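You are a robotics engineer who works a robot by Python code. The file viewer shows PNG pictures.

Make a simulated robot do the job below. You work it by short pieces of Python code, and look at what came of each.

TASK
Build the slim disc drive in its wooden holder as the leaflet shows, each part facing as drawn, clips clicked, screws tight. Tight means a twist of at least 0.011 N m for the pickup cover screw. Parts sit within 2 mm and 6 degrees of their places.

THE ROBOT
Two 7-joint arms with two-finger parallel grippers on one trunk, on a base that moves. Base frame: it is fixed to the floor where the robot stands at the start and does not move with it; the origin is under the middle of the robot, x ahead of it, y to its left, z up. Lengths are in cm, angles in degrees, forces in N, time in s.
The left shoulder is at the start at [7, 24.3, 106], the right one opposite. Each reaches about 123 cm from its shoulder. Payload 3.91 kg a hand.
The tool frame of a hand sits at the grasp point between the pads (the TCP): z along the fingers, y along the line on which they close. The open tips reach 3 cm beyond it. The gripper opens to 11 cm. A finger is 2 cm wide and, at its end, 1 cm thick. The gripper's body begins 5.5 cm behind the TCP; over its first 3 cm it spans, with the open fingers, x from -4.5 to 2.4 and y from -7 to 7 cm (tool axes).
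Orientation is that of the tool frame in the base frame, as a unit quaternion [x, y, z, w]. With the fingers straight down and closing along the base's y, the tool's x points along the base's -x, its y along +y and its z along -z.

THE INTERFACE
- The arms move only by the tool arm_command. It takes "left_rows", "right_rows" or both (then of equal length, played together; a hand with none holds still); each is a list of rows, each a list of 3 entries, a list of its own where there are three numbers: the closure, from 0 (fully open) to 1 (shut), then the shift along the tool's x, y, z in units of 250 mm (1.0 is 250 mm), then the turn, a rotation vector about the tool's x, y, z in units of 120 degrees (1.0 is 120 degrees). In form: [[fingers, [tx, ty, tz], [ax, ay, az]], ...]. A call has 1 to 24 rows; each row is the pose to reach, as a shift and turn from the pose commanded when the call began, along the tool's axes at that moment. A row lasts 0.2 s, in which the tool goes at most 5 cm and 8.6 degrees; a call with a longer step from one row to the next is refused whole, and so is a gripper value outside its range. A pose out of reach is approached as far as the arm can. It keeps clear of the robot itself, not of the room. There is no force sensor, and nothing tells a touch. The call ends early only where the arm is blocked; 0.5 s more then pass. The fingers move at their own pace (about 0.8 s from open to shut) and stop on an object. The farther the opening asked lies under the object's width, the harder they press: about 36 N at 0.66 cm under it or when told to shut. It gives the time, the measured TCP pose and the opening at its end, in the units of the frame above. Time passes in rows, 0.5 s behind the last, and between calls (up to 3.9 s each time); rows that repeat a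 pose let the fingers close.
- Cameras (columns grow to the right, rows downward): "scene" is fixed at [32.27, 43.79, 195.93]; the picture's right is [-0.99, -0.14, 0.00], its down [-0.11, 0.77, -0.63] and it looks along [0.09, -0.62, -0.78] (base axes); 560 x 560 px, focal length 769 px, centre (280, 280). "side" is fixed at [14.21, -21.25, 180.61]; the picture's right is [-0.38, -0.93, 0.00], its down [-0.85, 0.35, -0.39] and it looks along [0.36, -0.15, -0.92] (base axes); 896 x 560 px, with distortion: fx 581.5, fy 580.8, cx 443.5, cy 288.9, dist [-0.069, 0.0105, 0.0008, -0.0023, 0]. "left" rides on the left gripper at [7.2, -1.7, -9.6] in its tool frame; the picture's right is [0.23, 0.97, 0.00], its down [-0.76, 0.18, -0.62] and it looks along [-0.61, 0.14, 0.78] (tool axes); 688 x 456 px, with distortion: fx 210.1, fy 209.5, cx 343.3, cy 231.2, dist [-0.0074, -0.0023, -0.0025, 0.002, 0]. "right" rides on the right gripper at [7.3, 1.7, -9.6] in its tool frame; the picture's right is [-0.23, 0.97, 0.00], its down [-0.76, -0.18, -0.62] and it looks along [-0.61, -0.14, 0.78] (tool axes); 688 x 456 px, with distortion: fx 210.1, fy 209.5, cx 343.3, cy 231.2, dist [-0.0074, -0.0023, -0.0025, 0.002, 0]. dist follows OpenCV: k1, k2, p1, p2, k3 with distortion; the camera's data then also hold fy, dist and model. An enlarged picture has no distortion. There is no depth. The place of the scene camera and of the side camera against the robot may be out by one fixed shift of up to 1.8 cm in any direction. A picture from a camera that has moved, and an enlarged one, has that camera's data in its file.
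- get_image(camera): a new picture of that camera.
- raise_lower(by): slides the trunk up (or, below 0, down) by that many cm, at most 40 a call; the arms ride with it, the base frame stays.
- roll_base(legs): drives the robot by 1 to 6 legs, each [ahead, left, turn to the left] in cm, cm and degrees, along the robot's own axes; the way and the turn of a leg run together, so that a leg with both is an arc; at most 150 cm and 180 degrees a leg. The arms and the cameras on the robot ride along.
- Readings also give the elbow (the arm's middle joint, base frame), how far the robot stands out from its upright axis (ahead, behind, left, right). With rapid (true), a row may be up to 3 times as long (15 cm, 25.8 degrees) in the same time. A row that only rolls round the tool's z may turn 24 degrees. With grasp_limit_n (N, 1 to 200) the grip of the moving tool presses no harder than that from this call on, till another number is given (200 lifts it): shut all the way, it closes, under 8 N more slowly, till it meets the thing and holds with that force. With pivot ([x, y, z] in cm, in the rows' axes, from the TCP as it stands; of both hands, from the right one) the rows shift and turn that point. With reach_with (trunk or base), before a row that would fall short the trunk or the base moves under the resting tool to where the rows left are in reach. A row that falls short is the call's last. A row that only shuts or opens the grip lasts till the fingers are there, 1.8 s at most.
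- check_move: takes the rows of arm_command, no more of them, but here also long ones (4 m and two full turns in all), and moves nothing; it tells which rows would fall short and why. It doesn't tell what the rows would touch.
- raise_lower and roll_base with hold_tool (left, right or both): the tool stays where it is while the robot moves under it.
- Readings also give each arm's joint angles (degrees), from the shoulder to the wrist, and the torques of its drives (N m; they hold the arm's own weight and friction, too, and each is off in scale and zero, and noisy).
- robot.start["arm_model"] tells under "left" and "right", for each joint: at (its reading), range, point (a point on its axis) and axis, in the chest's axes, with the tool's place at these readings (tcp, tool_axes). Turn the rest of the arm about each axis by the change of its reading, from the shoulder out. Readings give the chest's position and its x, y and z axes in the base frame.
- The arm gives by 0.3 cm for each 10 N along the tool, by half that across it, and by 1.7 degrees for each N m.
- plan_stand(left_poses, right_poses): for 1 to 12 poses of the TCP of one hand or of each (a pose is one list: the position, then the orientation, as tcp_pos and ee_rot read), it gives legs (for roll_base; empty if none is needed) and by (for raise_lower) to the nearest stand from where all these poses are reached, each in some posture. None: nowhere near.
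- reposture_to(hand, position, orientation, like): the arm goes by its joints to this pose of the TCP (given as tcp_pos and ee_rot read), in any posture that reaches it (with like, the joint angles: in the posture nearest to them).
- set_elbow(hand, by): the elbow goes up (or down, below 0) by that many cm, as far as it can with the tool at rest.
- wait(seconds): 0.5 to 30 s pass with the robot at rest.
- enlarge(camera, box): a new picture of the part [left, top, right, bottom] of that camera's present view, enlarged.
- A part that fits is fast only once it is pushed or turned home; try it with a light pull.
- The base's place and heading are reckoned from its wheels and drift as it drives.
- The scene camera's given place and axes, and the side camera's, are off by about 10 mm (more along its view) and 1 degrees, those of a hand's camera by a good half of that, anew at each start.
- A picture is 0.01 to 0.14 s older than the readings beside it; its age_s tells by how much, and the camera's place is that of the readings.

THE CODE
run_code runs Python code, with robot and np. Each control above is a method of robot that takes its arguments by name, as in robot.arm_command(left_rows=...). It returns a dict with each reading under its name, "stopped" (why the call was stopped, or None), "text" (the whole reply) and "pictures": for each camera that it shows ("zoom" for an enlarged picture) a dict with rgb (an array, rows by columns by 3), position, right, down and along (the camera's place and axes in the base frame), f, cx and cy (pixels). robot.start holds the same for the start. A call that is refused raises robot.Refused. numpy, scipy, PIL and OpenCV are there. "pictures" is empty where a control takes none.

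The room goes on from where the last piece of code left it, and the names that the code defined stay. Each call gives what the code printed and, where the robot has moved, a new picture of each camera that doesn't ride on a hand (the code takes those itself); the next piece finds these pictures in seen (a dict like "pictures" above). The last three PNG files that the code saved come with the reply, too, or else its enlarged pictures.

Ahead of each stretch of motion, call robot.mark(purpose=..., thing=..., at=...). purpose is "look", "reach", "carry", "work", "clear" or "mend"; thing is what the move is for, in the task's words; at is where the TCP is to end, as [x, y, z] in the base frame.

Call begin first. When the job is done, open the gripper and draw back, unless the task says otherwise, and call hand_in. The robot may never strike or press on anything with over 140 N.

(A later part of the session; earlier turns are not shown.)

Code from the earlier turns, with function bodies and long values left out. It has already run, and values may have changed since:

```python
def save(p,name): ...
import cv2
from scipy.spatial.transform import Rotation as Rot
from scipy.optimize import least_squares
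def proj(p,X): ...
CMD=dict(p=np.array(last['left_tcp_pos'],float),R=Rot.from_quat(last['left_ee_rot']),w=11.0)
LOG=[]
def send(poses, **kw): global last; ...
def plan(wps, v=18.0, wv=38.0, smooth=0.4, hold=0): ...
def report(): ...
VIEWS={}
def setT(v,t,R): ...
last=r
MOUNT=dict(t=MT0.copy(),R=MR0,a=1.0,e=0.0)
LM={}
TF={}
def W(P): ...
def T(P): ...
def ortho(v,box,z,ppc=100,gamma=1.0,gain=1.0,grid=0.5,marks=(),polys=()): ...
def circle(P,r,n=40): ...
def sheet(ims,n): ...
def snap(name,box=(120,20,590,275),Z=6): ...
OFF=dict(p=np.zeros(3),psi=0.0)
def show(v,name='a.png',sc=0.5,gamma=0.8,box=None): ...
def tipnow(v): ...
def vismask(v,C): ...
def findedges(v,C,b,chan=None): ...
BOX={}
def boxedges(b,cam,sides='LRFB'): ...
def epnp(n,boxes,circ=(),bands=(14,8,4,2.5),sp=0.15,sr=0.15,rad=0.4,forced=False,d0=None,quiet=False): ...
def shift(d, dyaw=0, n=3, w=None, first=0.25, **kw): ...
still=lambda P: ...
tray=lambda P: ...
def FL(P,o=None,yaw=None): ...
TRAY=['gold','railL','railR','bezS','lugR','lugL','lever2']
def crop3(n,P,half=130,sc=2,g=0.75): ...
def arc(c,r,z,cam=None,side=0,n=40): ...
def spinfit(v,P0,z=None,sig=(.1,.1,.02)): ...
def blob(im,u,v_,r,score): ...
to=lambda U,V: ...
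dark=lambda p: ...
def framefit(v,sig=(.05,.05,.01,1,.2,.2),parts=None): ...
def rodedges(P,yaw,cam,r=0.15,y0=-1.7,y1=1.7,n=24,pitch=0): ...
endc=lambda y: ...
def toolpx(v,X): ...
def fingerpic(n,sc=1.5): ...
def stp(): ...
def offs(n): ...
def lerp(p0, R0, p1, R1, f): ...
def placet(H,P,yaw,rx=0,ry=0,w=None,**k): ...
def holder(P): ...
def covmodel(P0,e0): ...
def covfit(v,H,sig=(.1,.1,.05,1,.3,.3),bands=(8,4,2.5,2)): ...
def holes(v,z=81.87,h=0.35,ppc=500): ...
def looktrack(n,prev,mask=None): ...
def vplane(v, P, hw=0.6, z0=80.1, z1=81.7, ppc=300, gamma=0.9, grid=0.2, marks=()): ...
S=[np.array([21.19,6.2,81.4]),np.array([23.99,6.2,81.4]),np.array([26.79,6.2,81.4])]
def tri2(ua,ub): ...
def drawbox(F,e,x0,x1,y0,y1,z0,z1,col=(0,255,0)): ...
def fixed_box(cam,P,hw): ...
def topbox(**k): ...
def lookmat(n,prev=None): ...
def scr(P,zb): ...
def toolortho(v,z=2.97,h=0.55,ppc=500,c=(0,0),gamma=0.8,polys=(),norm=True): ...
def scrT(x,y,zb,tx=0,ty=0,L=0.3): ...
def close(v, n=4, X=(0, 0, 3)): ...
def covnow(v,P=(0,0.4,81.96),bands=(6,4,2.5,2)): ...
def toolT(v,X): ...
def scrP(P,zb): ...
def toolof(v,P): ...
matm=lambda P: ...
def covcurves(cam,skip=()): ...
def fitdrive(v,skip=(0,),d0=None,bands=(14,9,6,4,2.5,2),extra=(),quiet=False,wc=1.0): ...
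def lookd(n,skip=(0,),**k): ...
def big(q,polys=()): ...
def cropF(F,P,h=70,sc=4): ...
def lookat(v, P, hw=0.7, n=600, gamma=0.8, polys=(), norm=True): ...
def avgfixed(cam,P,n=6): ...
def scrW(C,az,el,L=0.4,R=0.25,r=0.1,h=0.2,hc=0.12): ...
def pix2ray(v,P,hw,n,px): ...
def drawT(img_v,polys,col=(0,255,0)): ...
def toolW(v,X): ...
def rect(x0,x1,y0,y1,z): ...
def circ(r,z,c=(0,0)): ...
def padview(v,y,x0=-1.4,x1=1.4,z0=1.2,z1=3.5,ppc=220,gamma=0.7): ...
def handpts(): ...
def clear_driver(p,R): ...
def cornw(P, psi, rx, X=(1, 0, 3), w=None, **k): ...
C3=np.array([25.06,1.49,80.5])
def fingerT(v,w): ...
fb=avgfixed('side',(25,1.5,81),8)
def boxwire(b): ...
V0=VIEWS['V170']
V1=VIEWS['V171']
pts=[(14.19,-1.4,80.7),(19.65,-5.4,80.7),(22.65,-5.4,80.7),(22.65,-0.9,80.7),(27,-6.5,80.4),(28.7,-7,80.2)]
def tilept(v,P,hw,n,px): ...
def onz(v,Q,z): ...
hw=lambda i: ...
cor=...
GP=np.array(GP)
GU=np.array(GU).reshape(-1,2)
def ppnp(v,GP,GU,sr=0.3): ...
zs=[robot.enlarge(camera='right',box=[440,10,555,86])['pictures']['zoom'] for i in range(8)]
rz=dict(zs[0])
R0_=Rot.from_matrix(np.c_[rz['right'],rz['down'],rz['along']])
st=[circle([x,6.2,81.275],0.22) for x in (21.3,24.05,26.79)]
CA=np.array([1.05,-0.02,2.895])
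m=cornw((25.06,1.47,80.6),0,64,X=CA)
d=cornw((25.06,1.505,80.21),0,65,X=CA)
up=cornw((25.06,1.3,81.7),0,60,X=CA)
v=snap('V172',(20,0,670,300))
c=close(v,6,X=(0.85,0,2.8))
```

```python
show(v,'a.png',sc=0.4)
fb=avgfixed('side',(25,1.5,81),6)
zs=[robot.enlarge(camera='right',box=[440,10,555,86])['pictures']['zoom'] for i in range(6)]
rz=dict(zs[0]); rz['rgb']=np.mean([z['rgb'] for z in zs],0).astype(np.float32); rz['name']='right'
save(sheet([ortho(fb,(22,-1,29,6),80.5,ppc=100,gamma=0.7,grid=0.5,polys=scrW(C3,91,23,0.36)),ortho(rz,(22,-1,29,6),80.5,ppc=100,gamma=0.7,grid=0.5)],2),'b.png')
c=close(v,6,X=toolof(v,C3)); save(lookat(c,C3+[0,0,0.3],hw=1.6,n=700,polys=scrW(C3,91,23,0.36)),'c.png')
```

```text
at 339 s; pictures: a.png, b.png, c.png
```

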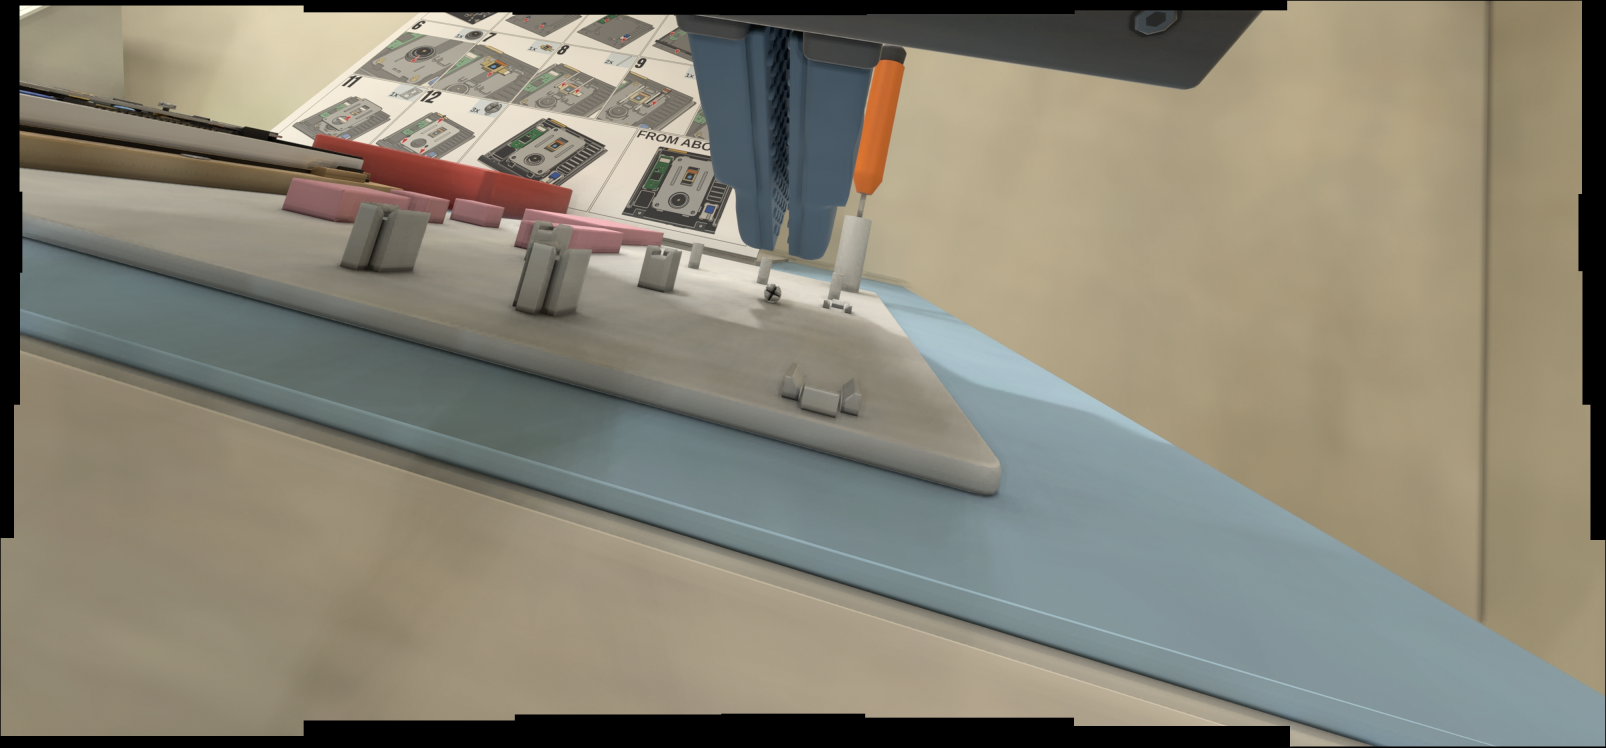

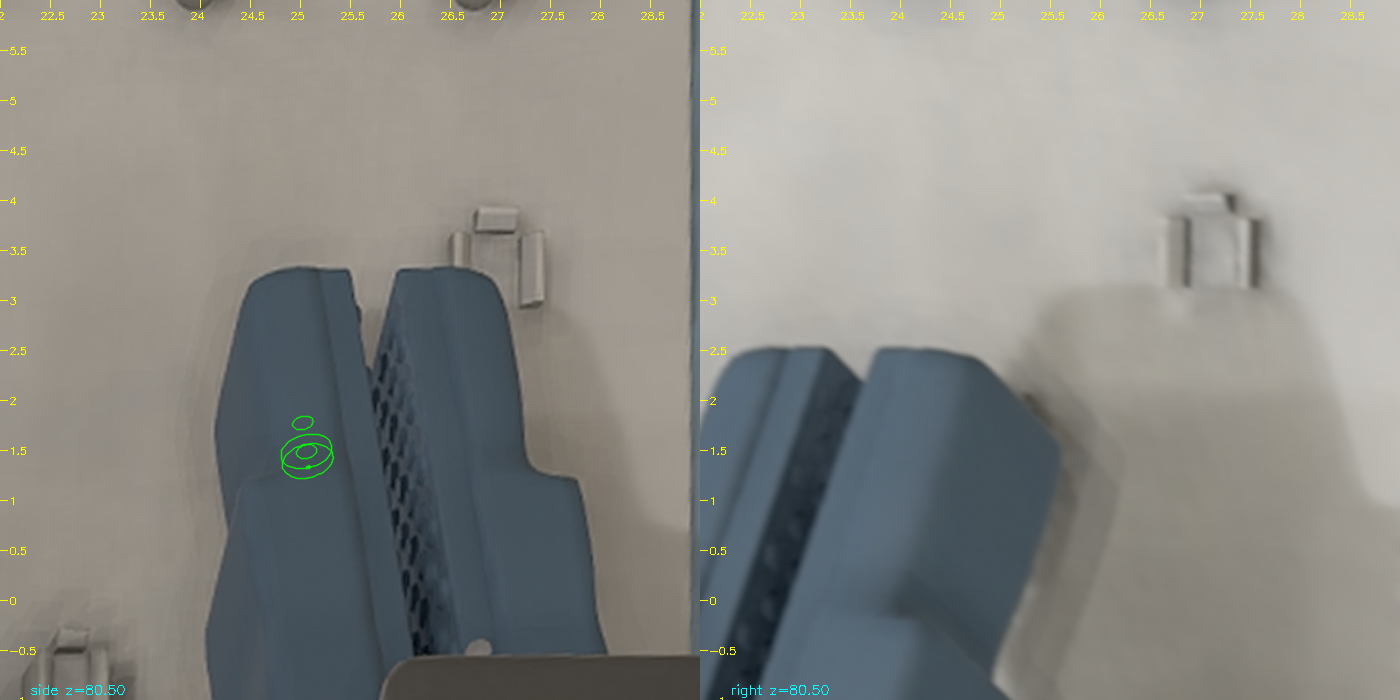

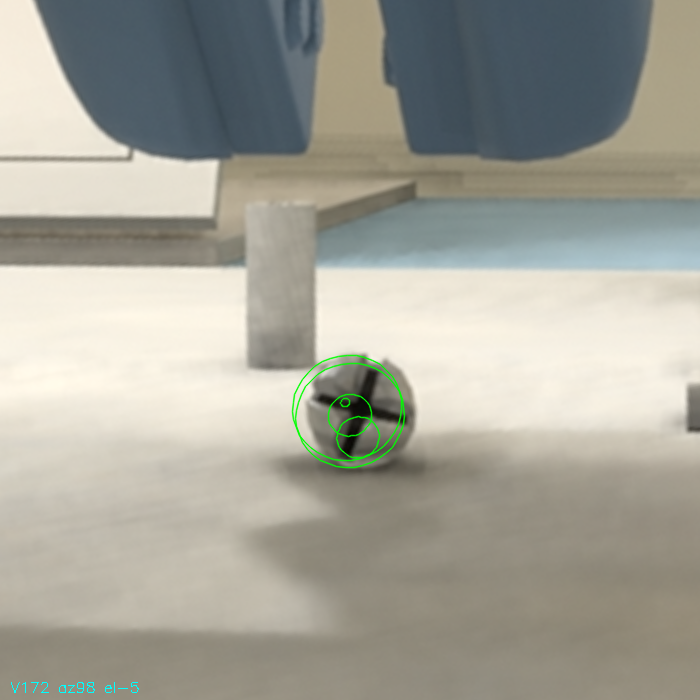

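```python
GP[11]=[21.19+0.03,5.98,80.27]
def autopnp(v,ref,P,hw=0.16):
    U=[];Q=[]
    for p in P:
        cam=T(v['position']); rng=np.linalg.norm(p-cam); h=rng*0.016
        a=lookat(dict(ref,name=''),p,hw=h,n=61,norm=False)[:50].astype(np.float32); b_=lookat(dict(v,name=''),p,hw=h*3*np.linalg.norm(p-cam)/rng,n=181,norm=False)[:160].astype(np.float32)
        r=cv2.matchTemplate(b_,a,cv2.TM_CCOEFF_NORMED); _,mx,_,loc=cv2.minMaxLoc(r)
        if mx>0.7: Q.append(p); U.append(proj(v,W(tilept(v,p,h*3,181,(loc[0]+30,loc[1]+30)))))
    ppnp(v,np.array(Q),np.array(U).reshape(-1,2)); print('CA',toolT(v,CA),'CA-cmd',toolT(v,CA)-T(v['cmd'][0]+v['cmd'][1].apply(CA)),len(Q))
V2=VIEWS['V172']; autopnp(V2,V1,GP[:12])
c=close(V2,6,X=toolof(V2,C3)); c1=dict(V1)
save(sheet([lookat(V1,C3,hw=0.5,n=500,polys=scrW(C3,91,24,0.36)),lookat(c,C3,hw=0.5,n=500,polys=scrW(C3,91,24,0.36))],2),'a.png')
```

```text
res [[0.4, -0.2], [-0.1, 0.6], [-0.5, -0.7], [-0.2, 0.8], [-0.2, -0.3], [1.1, -0.4], [0.3, 0.1], [-0.3, 0.7], [0.1, -0.7], [-0.4, 0.3]]
true-read [ 0.003  0.02  -0.026] [ 0.188 -0.118  0.006] sd [0.021 0.008 0.009]
corner [25.099  1.452 81.651] axis [-0.001  0.867 -0.499] yaxis [-1.    -0.     0.002]
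CA [25.119  1.336 81.66 ] CA-cmd [-0.076 -0.064  0.175] 10
at 339 s; pictures: a.png
```

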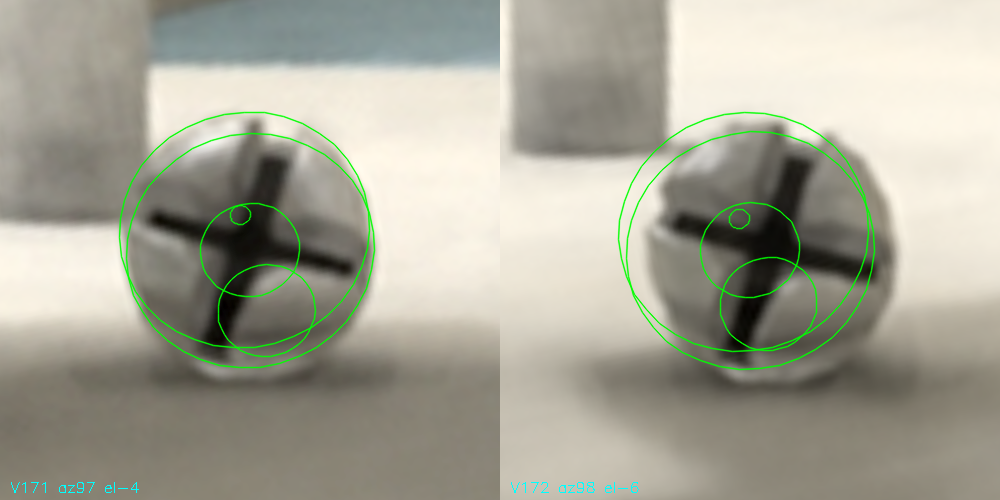

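```python
C3=np.array([25.105,1.49,80.5])
OFF.update(p=np.array([-0.10,-0.08,0.19]),psi=0.0)
m=cornw((25.10,1.42,81.1),0,60.5,X=CA); m2=cornw((25.10,1.5,80.5),0,61,X=CA); d=cornw((25.10,1.51,80.18),0,61,X=CA)
robot.mark(purpose='mend',thing='third cover screw, new grip along its axis',at=list(map(float,d['p'])))
send([(CMD['p'],CMD['R'],1.1),(m['p'],m['R'],1.1),(m2['p'],m2['R'],1.1),(d['p'],d['R'],1.1)]); report()
v=snap('V173',(20,0,670,300)); V3=v; autopnp(v,V1,GP[:12])
c=close(v,6,X=toolof(v,C3))
def padT(v,w): return [T(v['tp']+v['tR'].apply(np.array([[1.05,s*(w/2+.07)-0.02,1.5],[1.05,s*(w/2+.07)-0.02,2.895],[-0.95,s*(w/2+.07)-0.02,2.895],[-0.95,s*(w/2+.07)-0.02,1.5]]))) for s in (1,-1)]
fb=avgfixed('side',(25,1.5,81),8); pls=scrW(C3,91,24,0.36)+padT(v,v['w'])
save(sheet([lookat(c,C3+[0,0,0.2],hw=1.2,n=700),ortho(fb,(23.3,0,26.8,3.5),80.5,ppc=200,gamma=0.6,grid=0.5,polys=pls)],2),'a.png')
print('head centre in tool',toolof(v,C3+[0,-0.09,0.04]))
```

```text
t 340.6 tcp [ 32.38 -54.44  82.69] yaw -25.13 w 1.09 | meas-cmd [-0.12   0.091  0.378] rot [-0.073  0.056  0.149] | elbow [52.4, -16.38, 111.88] q [80.1, -22.2, -117.7, 98.5, -155.6, 102.3, -55.9] tq [41.91, -6.84, 23.16, 5.8, -0.59, 0.43, -0.45]
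res [[27.9, 0.8], [-6.6, 0.0], [16.1, -1.3], [-3.5, -0.3]]
true-read [ 0.093  0.18  -0.25 ] [ 1.145  0.895 -2.946] sd [0.228 0.059 0.039]
corner [25.322  1.683 80.062] axis [ 0.038  0.862 -0.505] yaxis [-0.999  0.049  0.009]
CA [25.337  1.567 80.071] CA-cmd [ 0.137 -0.023  0.081] 4
head centre in tool [0.737 0.208 2.506]
at 341 s; pictures: scene, side, a.png
```

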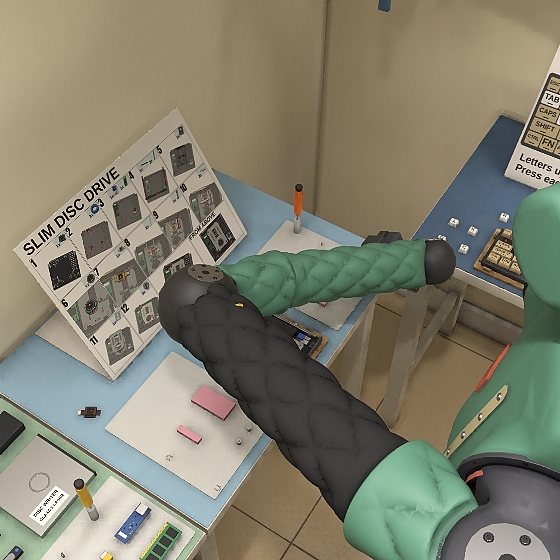

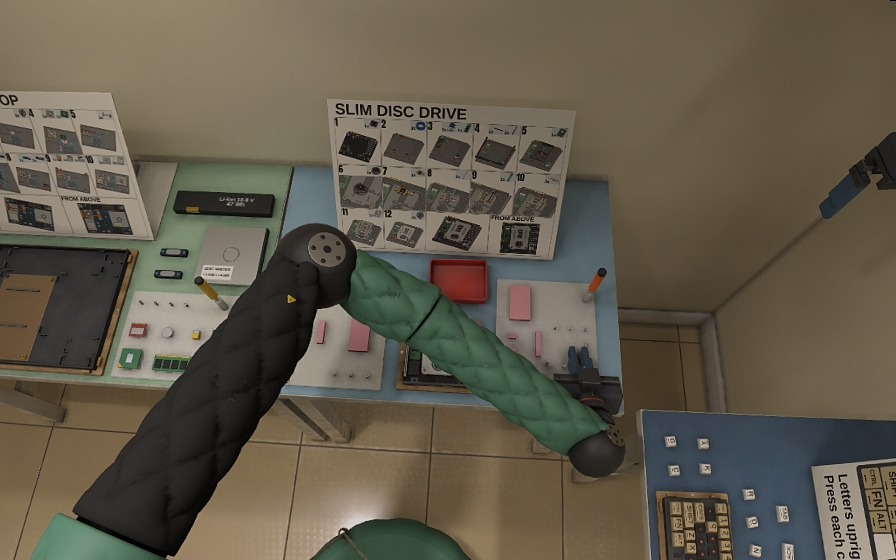

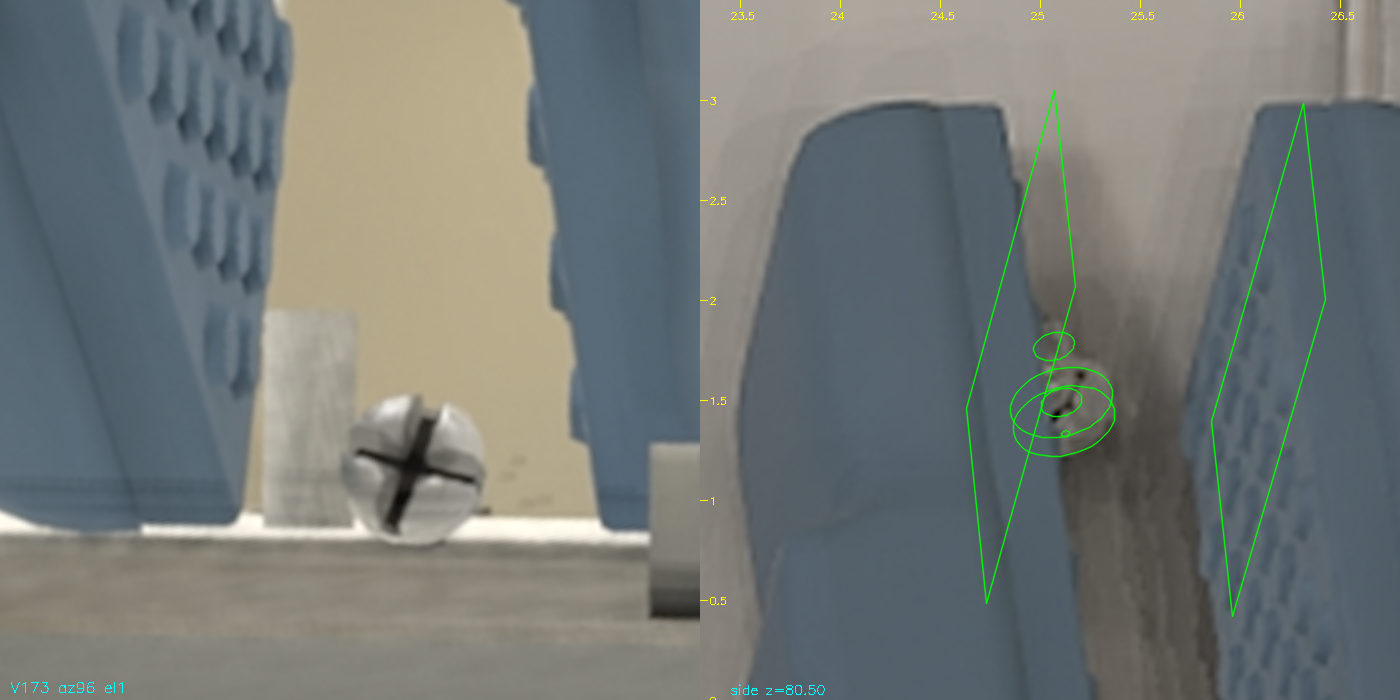

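```python
p1_=CMD['p']+TF['R'].apply([0.02,0,0.11]); R1=CMD['R']
send([(p1_,R1,1.1),(p1_,R1,0.62),(p1_,R1,0.18),(p1_,R1,0.18),(p1_,R1,0.18)]); report()
v=snap('V174',(120,60,590,275)); c=close(v,6,X=(0.85,0,2.8))
fb=avgfixed('side',(25,1.5,81),6)
save(sheet([lookat(c,toolT(v,(0.85,0,2.75)),hw=0.9,n=650),ortho(fb,(23.5,0,26.75,3.25),80.5,ppc=200,gamma=0.6,grid=0.5)],2),'a.png')
```

```text
t 341.9 tcp [ 32.33 -54.44  82.68] yaw -25.06 w 0.39 | meas-cmd [-0.161  0.109  0.258] rot [-0.033 -0.215  0.209] | elbow [52.02, -16.47, 111.82] q [80.1, -22.4, -117.8, 98.5, -155.6, 102.5, -55.9] tq [41.67, -5.99, 24.56, 8.55, -0.66, 0.12, -0.43]
at 342 s; pictures: scene, side, a.png
```

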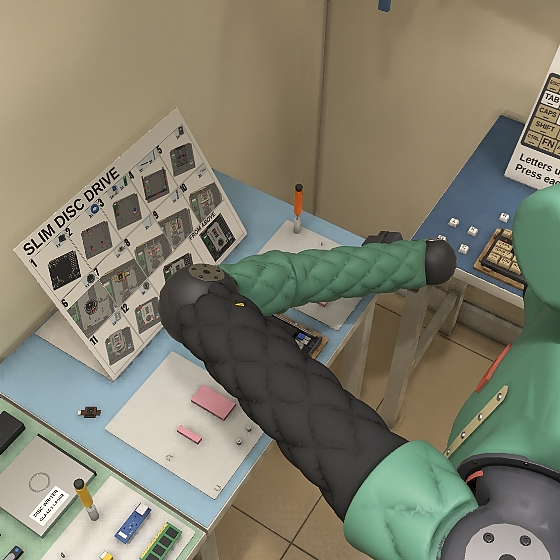

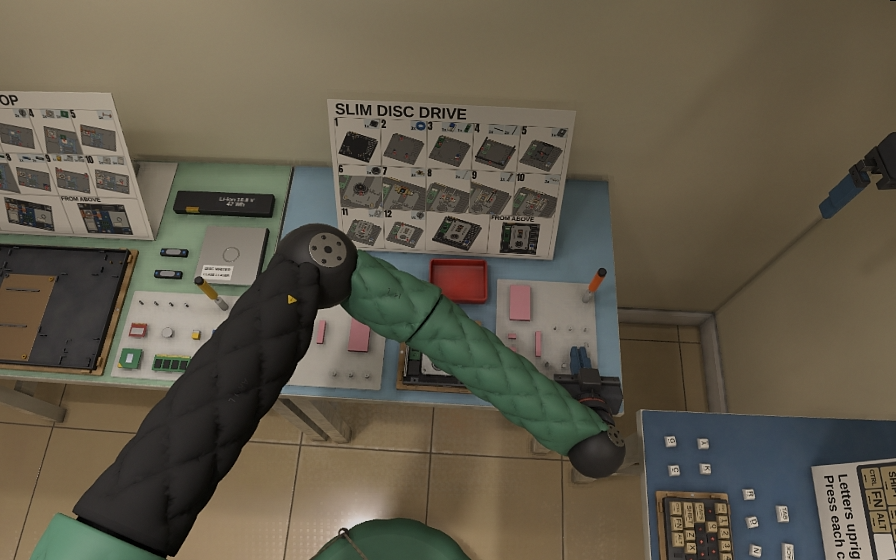

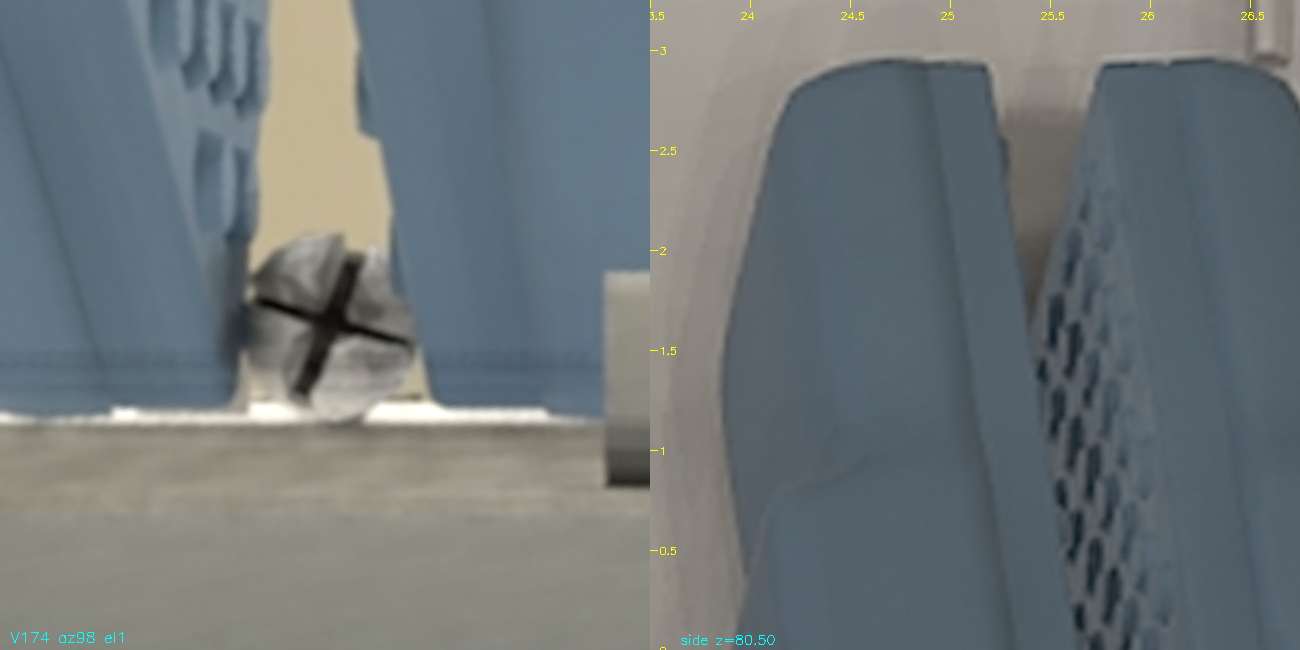

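```python
OFF.update(p=np.array([-0.11,-0.10,0.19]),psi=0.0)
up=cornw((25.08,1.45,81.9),0,52,X=CA)
robot.mark(purpose='mend',thing='third cover screw, lifted upright',at=list(map(float,up['p'])))
c4=c
send([(CMD['p']+[0,0,0.6],CMD['R'],0.18),(up['p']*0.6+0.4*(CMD['p']+[0,0,1.0]),cornw((25,1.4,81),0,56,X=CA)['R'],0.18),(up['p'],up['R'],0.18)]); report()
v=snap('V175',(120,60,590,275)); c=close(v,6,X=(0.85,0,2.8))
save(sheet([toolortho(c4,z=2.75,h=0.6,c=(0.85,0),ppc=500),toolortho(c,z=2.75,h=0.6,c=(0.85,0),ppc=500)],2),'a.png')
```

```text
t 343.7 tcp [ 32.91 -54.43  84.58] yaw -25.05 w 0.39 | meas-cmd [0.091 0.24  0.26 ] rot [0.039 0.121 0.222] | elbow [54.09, -14.72, 111.87] q [79.7, -19.4, -112.3, 99.7, -149.4, 99.1, -60.2] tq [44.13, -6.37, 27.76, 8.14, -1.02, 0.62, -0.21]
at 344 s; pictures: scene, side, a.png
```

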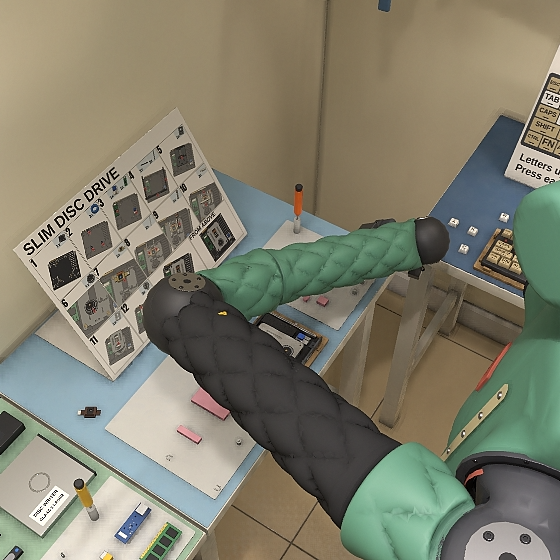

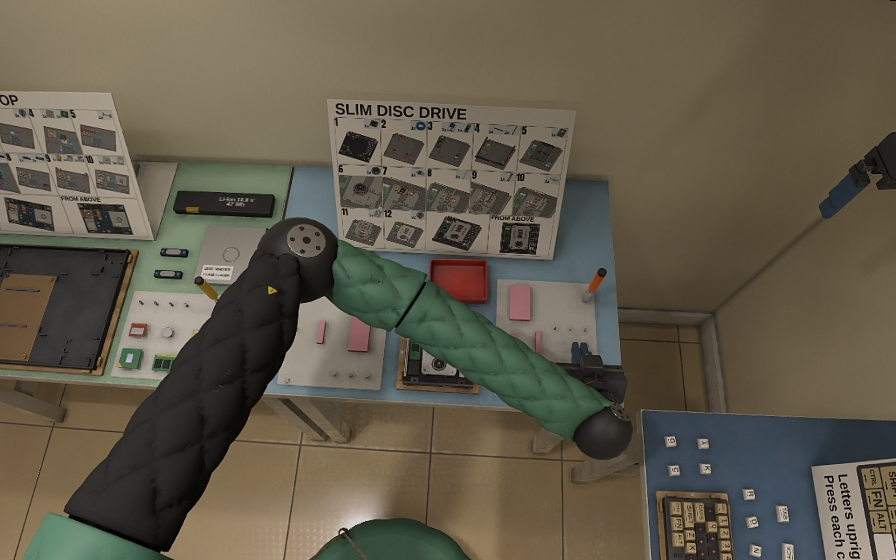

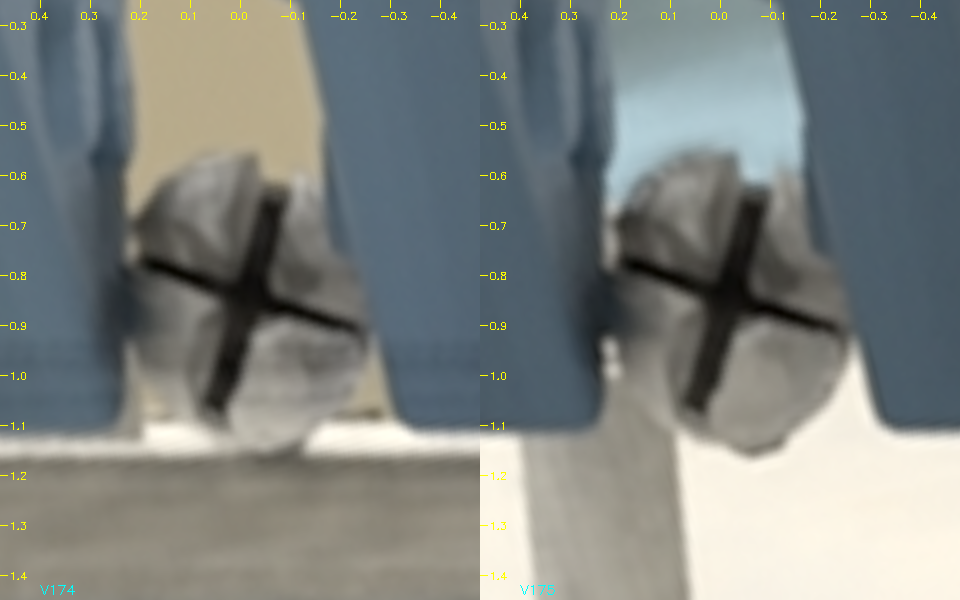

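```python
ST=np.array([0.815,-0.015,3.22])
OFF.update(p=np.array([-0.14,-0.15,0.08]),psi=0.0)
wps=[cornw((21,0.3,83.2),0,38,X=ST),cornw((12,-2.0,83.8),0,16,X=ST),cornw((4.0,-3.5,83.5),0,-1.5,X=ST),cornw((2.51,-3.6,82.9),0,-1.5,X=ST,v=9),cornw((2.51,-3.6,82.3),0,-1.5,X=ST,v=4)]
rows=plan(wps,v=15,wv=36)
print(len(rows),[np.round(T(p+R.apply(ST)),1).tolist() for p,R,w in rows])
robot.mark(purpose='carry',thing='third cover screw',at=list(map(float,rows[-1][0])))
send(rows); report()
v=lookd('V176',skip=(0,1)); c=close(v,6,X=(0.85,0,3.1))
H=covnow(v); print(H, 'screw tip',toolT(v,ST))
def inhand(tip=ST,tilt=4,L=0.36):
    a=np.array([-np.sin(np.radians(tilt)),0,np.cos(np.radians(tilt))]); b=np.array(tip)-a*L
    return scrT(b[0],b[1],b[2],0,-tilt,L)
hole=[toolof(v,circle(H[2],0.13))]
save(sheet([toolortho(c,z=3.2,h=0.7,c=(0.85,0),ppc=450),toolortho(c,z=3.2,h=0.7,c=(0.85,0),ppc=450,polys=inhand()+hole)],2),'a.png')
```

```text
12 [[24.7, 1.8, 81.9], [23.2, 1.2, 82.4], [21.1, 0.5, 82.9], [18.6, -0.2, 83.2], [15.9, -0.9, 83.4], [13.1, -1.6, 83.6], [10.4, -2.2, 83.6], [7.6, -2.7, 83.5], [5.0, -3.2, 83.3], [3.2, -3.4, 82.9], [2.7, -3.4, 82.4], [2.7, -3.4, 82.2]]
t 346.6 tcp [ 40.36 -33.17  85.62] yaw -25.29 w 0.39 | meas-cmd [0.15  0.07  0.202] rot [ 0.046  0.133 -0.02 ] | elbow [65.04, 10.89, 105.72] q [72.9, 11.0, -94.5, 115.8, -107.4, 89.9, -81.5] tq [51.08, -3.94, 26.7, 11.12, -0.29, 0.1, -0.27]
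V176 n 358 med 0.49 inl 0.74 tip [ 2.479 -2.755 82.804] psi -0.15 axis [ 0.031 -1.524] off [-0.156 -0.125  0.385] rot [-0.067 -0.097 -0.128]
  fit [-0.057  0.033  0.002  1.176 -0.    -0.023] n 52 med 0.5
[[-2.638  4.38  81.961]
 [-2.474 -3.618 81.964]
 [ 2.525 -3.515 81.964]] screw tip [ 2.492 -3.575 82.605]
at 347 s; pictures: scene, side, a.png
```

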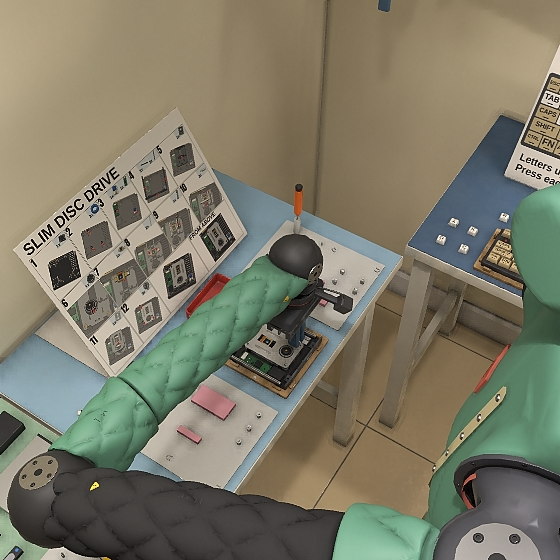

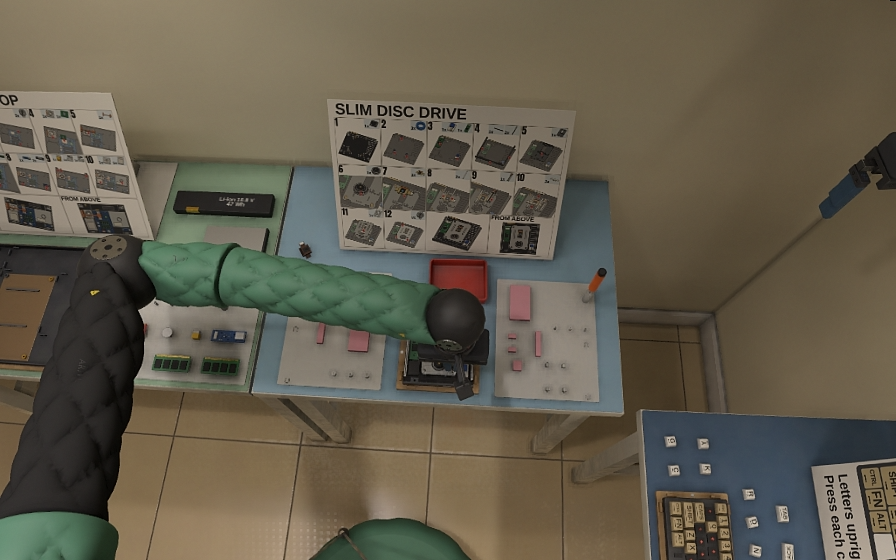

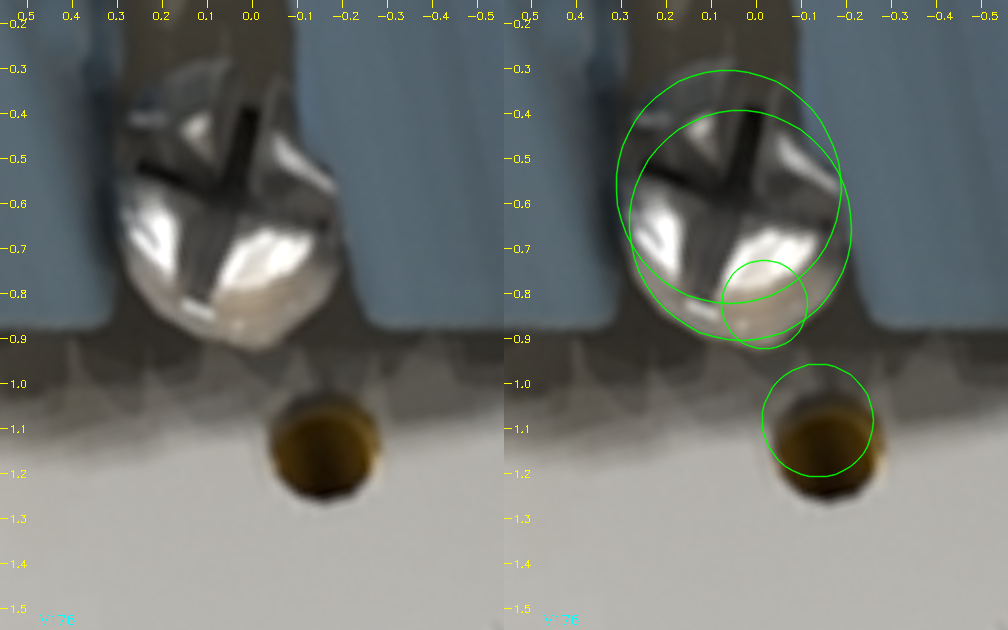

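```python
show(v,'a.png',sc=0.45)
for n in list(VIEWS)[-40:]:
    q=VIEWS[n]
    if 'tp' in q and abs(tipnow(q)[0])<6: print(n,np.round(tipnow(q),2),'true-read',np.round(TF['R'].inv().apply(q['tp']-q['tcp']),2),'true-cmd',np.round(TF['R'].inv().apply(q['tp']-q['cmd'][0]),2))
```

```text
V140 [-0.13  0.53 81.92] true-read [ 0.08 -0.   -0.14] true-cmd [-0.21  0.04  0.04]
V141 [ 0.04  0.4  81.69] true-read [ 0.01 -0.05 -0.1 ] true-cmd [-0.12 -0.03  0.12]
V142 [ 0.02  0.44 81.59] true-read [ 0.16  0.06 -0.19] true-cmd [-0.09 -0.03  0.14]
V143 [-0.04  0.44 81.59] true-read [ 0.15  0.07 -0.19] true-cmd [-0.12 -0.03  0.03]
V146 [-2.46  4.38 82.51] true-read [-0.11 -0.06 -0.13] true-cmd [-0.12 -0.12  0.02]
V147 [-2.5   4.52 82.27] true-read [ 0.06 -0.1  -0.09] true-cmd [-0.13 -0.1   0.09]
V148 [-2.38  4.49 82.9 ] true-read [-0.01 -0.1  -0.12] true-cmd [-0.01 -0.12  0.02]
V151 [-2.55 -3.78 82.62] true-read [-0.05 -0.03 -0.17] true-cmd [-0.18 -0.26  0.12]
V159 [-2.43 -3.62 82.57] true-read [-0.11  0.1  -0.08] true-cmd [-0.12 -0.11  0.07]
V160 [-2.47 -3.54 82.25] true-read [-0.12 -0.05 -0.01] true-cmd [-0.1  -0.14  0.16]
V161 [-2.51 -3.51 82.16] true-read [-0.02 -0.02 -0.03] true-cmd [-0.11 -0.17  0.1 ]
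V176 [ 2.48 -2.75 82.8 ] true-read [-0.03 -0.23  0.18] true-cmd [-0.16 -0.12  0.38]
at 347 s; pictures: a.png
```

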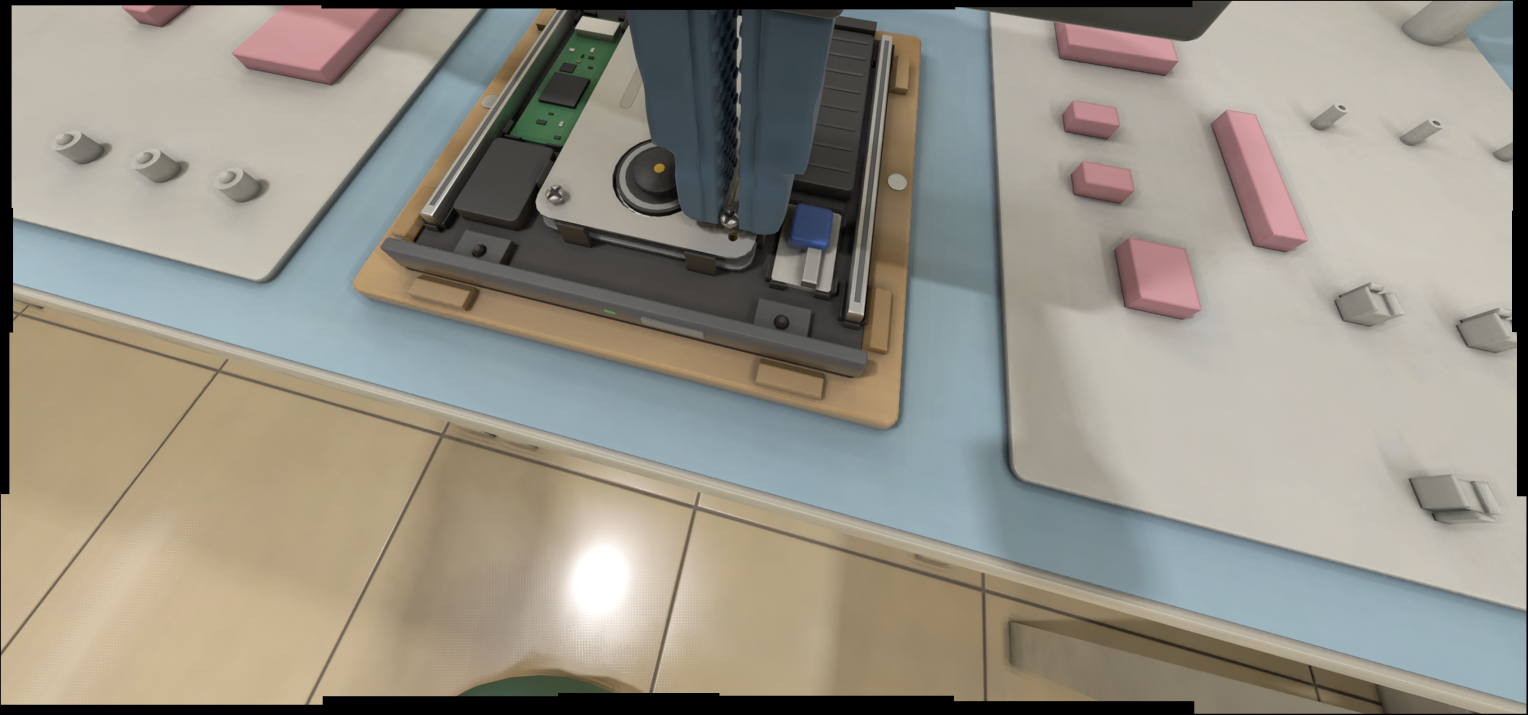

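```python
for d0 in ([0,0,-0.1,-0.04,-0.06,0.02],list(TF['R'].apply([0,-0.1,-0.1]))+[-0.04,-0.06,0.02],list(TF['R'].apply([0,-0.1,0]))+[-0.04,-0.06,0.02]):
    fitdrive(v,(0,1),d0=d0,bands=(9,6,4,2.5,2))
print('true-read',TF['R'].inv().apply(v['tp']-v['tcp']))
v['d_drive']=v['d'].copy()
epnp('V176',['matR','bS','bC2','bP','bezS','lugR','lugL','railR','lplS'],[],sr=0.1,bands=(12,8,4,2.5,2),d0=np.r_[v['tp']-v['tcp'],v['d'][3:]])
cam=T(v['position']); pls=[C for nm in TRAY for C in boxedges(BOX[nm],cam)]+covcurves(cam,(0,1))
o=ortho(v,(-7,-7.5,7.5,1),81.96,ppc=110,gamma=0.7,grid=1)
for C in pls:
    Q=cam+(C-cam)*((81.96-cam[2])/(C[:,2]-cam[2]))[:,None]
    for q in Q: cv2.circle(o,(int(round((q[0]+7)*110)),int(round((1-q[1])*110))),1,(0,255,0),-1)
save(o,'a.png')
```

```text
V176 n 425 med 0.27 inl 0.87 tip [ 2.408 -2.658 82.527] psi -0.06 axis [ 0.118 -1.439] off [-0.227 -0.029  0.108] rot [-0.18  -0.138 -0.044]
V176 n 425 med 0.27 inl 0.87 tip [ 2.408 -2.659 82.527] psi -0.07 axis [ 0.115 -1.437] off [-0.227 -0.029  0.108] rot [-0.178 -0.141 -0.045]
V176 n 370 med 0.43 inl 0.79 tip [ 2.495 -2.708 82.67 ] psi -0.13 axis [ 0.133 -1.557] off [-0.14  -0.079  0.252] rot [-0.145 -0.024 -0.108]
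true-read [-0.02  -0.182  0.049]
V176 {'matR': [1.9, 0.8, 0.8], 'bS': [0.2, 0.2, 0.6, 0.8], 'bC2': [0.9, 0.5, 0.4, 0.2], 'bP': [0.6, 0.1, 0.9, 0.5], 'bezS': [1.0, 1.2], 'lugR': [1.4, 0.1, 1.1], 'lugL': [0.2, 0.2, 2.0], 'railR': [0.6, 0.4, 1.4, 0.4], 'lplS': [0.0, 0.1, 0.9, 0.1]} sd 0.006
  tip [ 2.409 -2.66  82.555] psi -0.02 axis [ 0.224 -1.606] tip-cmdtip [-0.226 -0.031  0.136] true-read [-0.111 -0.131 -0.066] [-0.203  0.058 -0.004]
at 347 s; pictures: a.png
```

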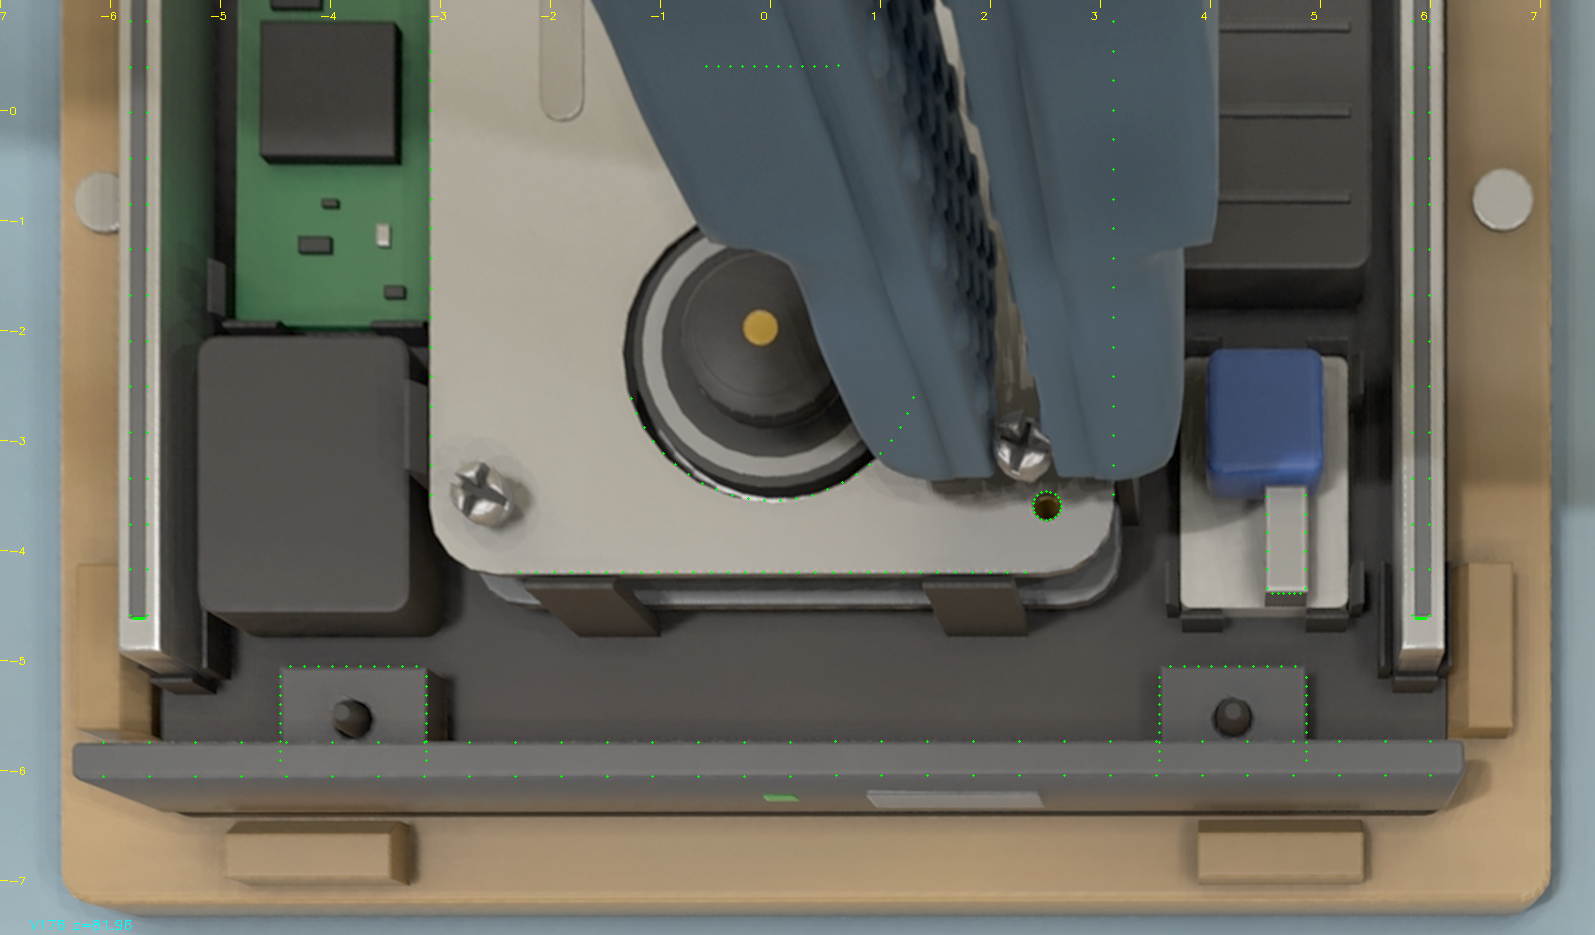

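```python
def fitbest(v,skip=(0,1),extra=()):
    best=None
    for t in ([-0.05,-0.05,-0.1],[-0.1,-0.12,-0.05],[0.03,0.03,-0.17]):
        fitdrive(v,skip,d0=list(TF['R'].apply(t))+[-0.1,-0.08,0.0],bands=(9,6,4,2.5,2),quiet=True,extra=extra)
        cam=T(v['position']); Cs=[W(C) for nm in TRAY for C in boxedges(BOX[nm],cam)]+[W(C) for C in covcurves(cam,skip)]
        sc=0
        for C in Cs:
            if vismask(v,C).sum()>=3:
                E,nn,w=findedges(v,C,2); r=w*((proj(v,C)-E)*nn).sum(1); sc+=((np.abs(r)<0.7)&(w!=0)).sum()
        if best is None or sc>best[0]: best=(sc,v['d'].copy())
    return fitdrive(v,skip,d0=best[1],bands=(2.5,2),extra=extra)
def lookd(n,skip=(0,1)): return fitbest(snap(n,(60,20,620,280)),skip)
fitbest(v); print(toolT(v,ST))
robot.mark(purpose='carry',thing='third cover screw',at=list(map(float,CMD['p']+[0,0,-0.27])))
shift([0.055,-0.075,-0.26],n=2)
v=lookd('V177'); c=close(v,6,X=(0.85,0,3.1)); print('screw tip',toolT(v,ST))
hole=[toolof(v,circle([2.515,-3.603,81.96],0.13))]
save(sheet([toolortho(c,z=3.2,h=0.6,c=(0.85,0),ppc=500),toolortho(c,z=3.2,h=0.6,c=(0.85,0),ppc=500,polys=inhand()+hole)],2),'a.png')
```

```text
V176 n 422 med 0.24 inl 0.88 tip [ 2.406 -2.659 82.524] psi -0.08 axis [ 0.126 -1.408] off [-0.229 -0.03   0.106] rot [-0.201 -0.162 -0.062]
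[ 2.42  -3.479 82.325]
t 347.1 tcp [ 40.13 -33.12  85.2 ] yaw -25.29 w 0.39 | meas-cmd [0.011 0.137 0.042] rot [ 0.046  0.133 -0.02 ] | elbow [64.99, 11.01, 105.81] q [72.7, 10.9, -94.8, 115.7, -107.7, 89.8, -81.4] tq [52.05, -3.25, 27.68, 11.95, -0.31, 0.21, -0.28]
V177 n 430 med 0.24 inl 0.87 tip [ 2.512 -2.766 82.197] psi -0.10 axis [ 0.155 -1.392] off [-0.178 -0.061  0.039] rot [-0.234 -0.164 -0.078]
screw tip [ 2.526 -3.586 81.997]
at 347 s; pictures: scene, side, a.png
```

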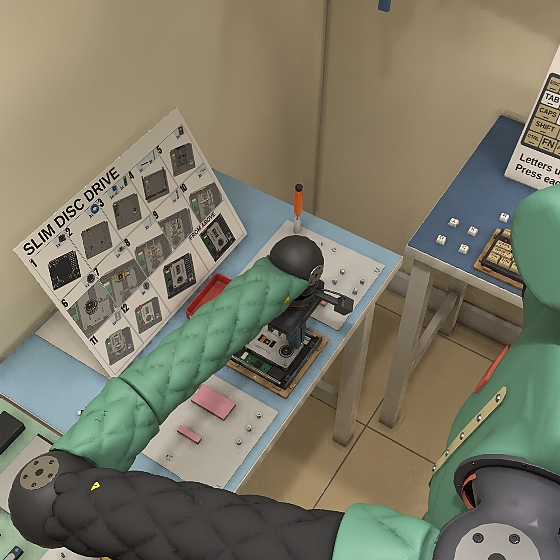

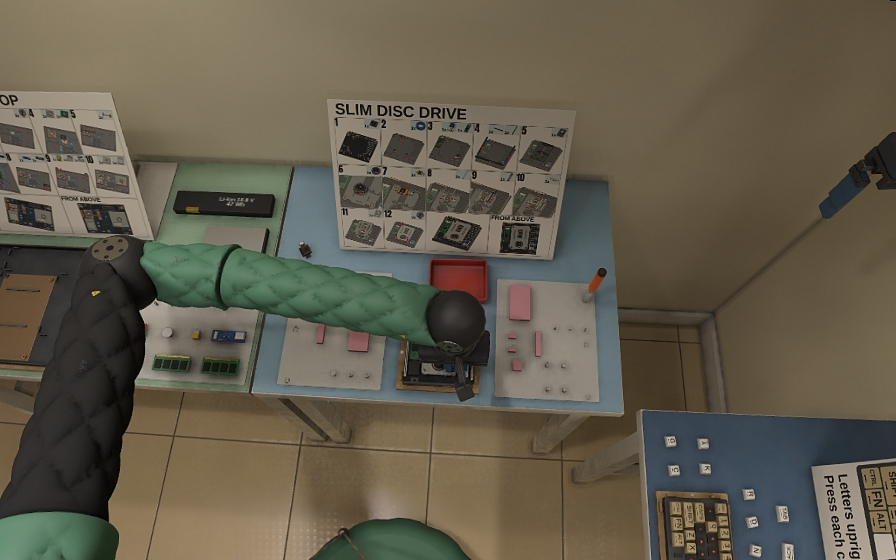

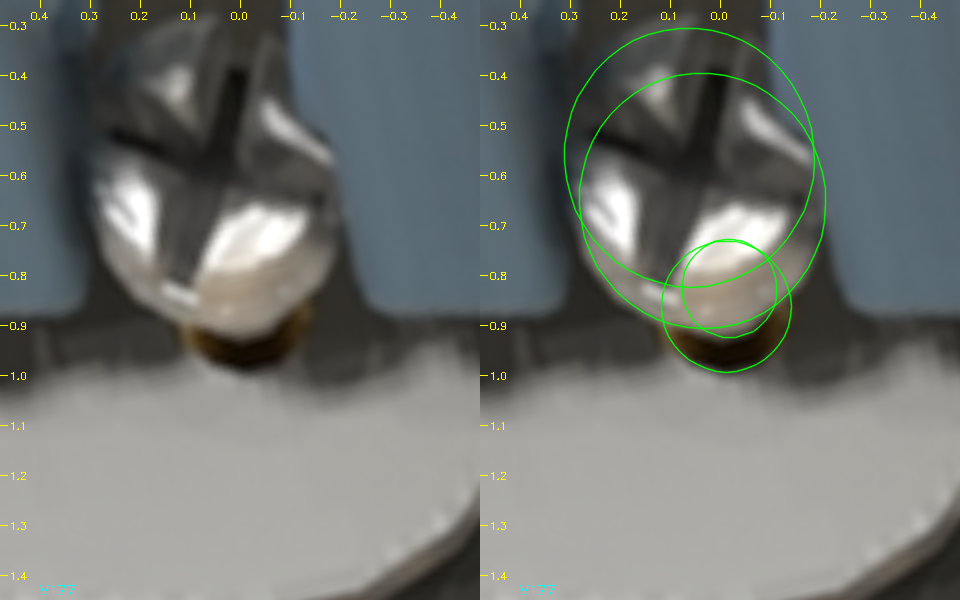

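```python
robot.mark(purpose='carry',thing='third cover screw',at=list(map(float,CMD['p']+[0,0,-0.22])))
shift([-0.012,-0.025,-0.22],n=2)
v=lookd('V178',(0,1,2)); c=close(v,6,X=(0.85,0,3.1)); print('screw tip',toolT(v,ST))
hole=[toolof(v,circle([2.515,-3.603,81.96],0.13))]
save(sheet([toolortho(c,z=3.2,h=0.6,c=(0.85,0),ppc=500),toolortho(c,z=3.2,h=0.6,c=(0.85,0),ppc=500,polys=inhand()+hole)],2),'a.png')
```

```text
t 347.6 tcp [ 40.13 -33.1   85.14] yaw -25.29 w 0.39 | meas-cmd [0.029 0.136 0.202] rot [ 0.046  0.133 -0.02 ] | elbow [65.01, 10.84, 105.77] q [72.6, 10.9, -94.9, 115.8, -107.8, 89.7, -81.4] tq [50.67, -4.75, 27.63, 11.43, -0.02, 0.07, -0.38]
V178 n 386 med 0.28 inl 0.87 tip [ 2.487 -2.789 82.046] psi -0.04 axis [ 0.073 -1.481] off [-0.191 -0.059  0.107] rot [-0.121 -0.119 -0.023]
screw tip [ 2.502 -3.609 81.847]
at 348 s; pictures: scene, side, a.png
```

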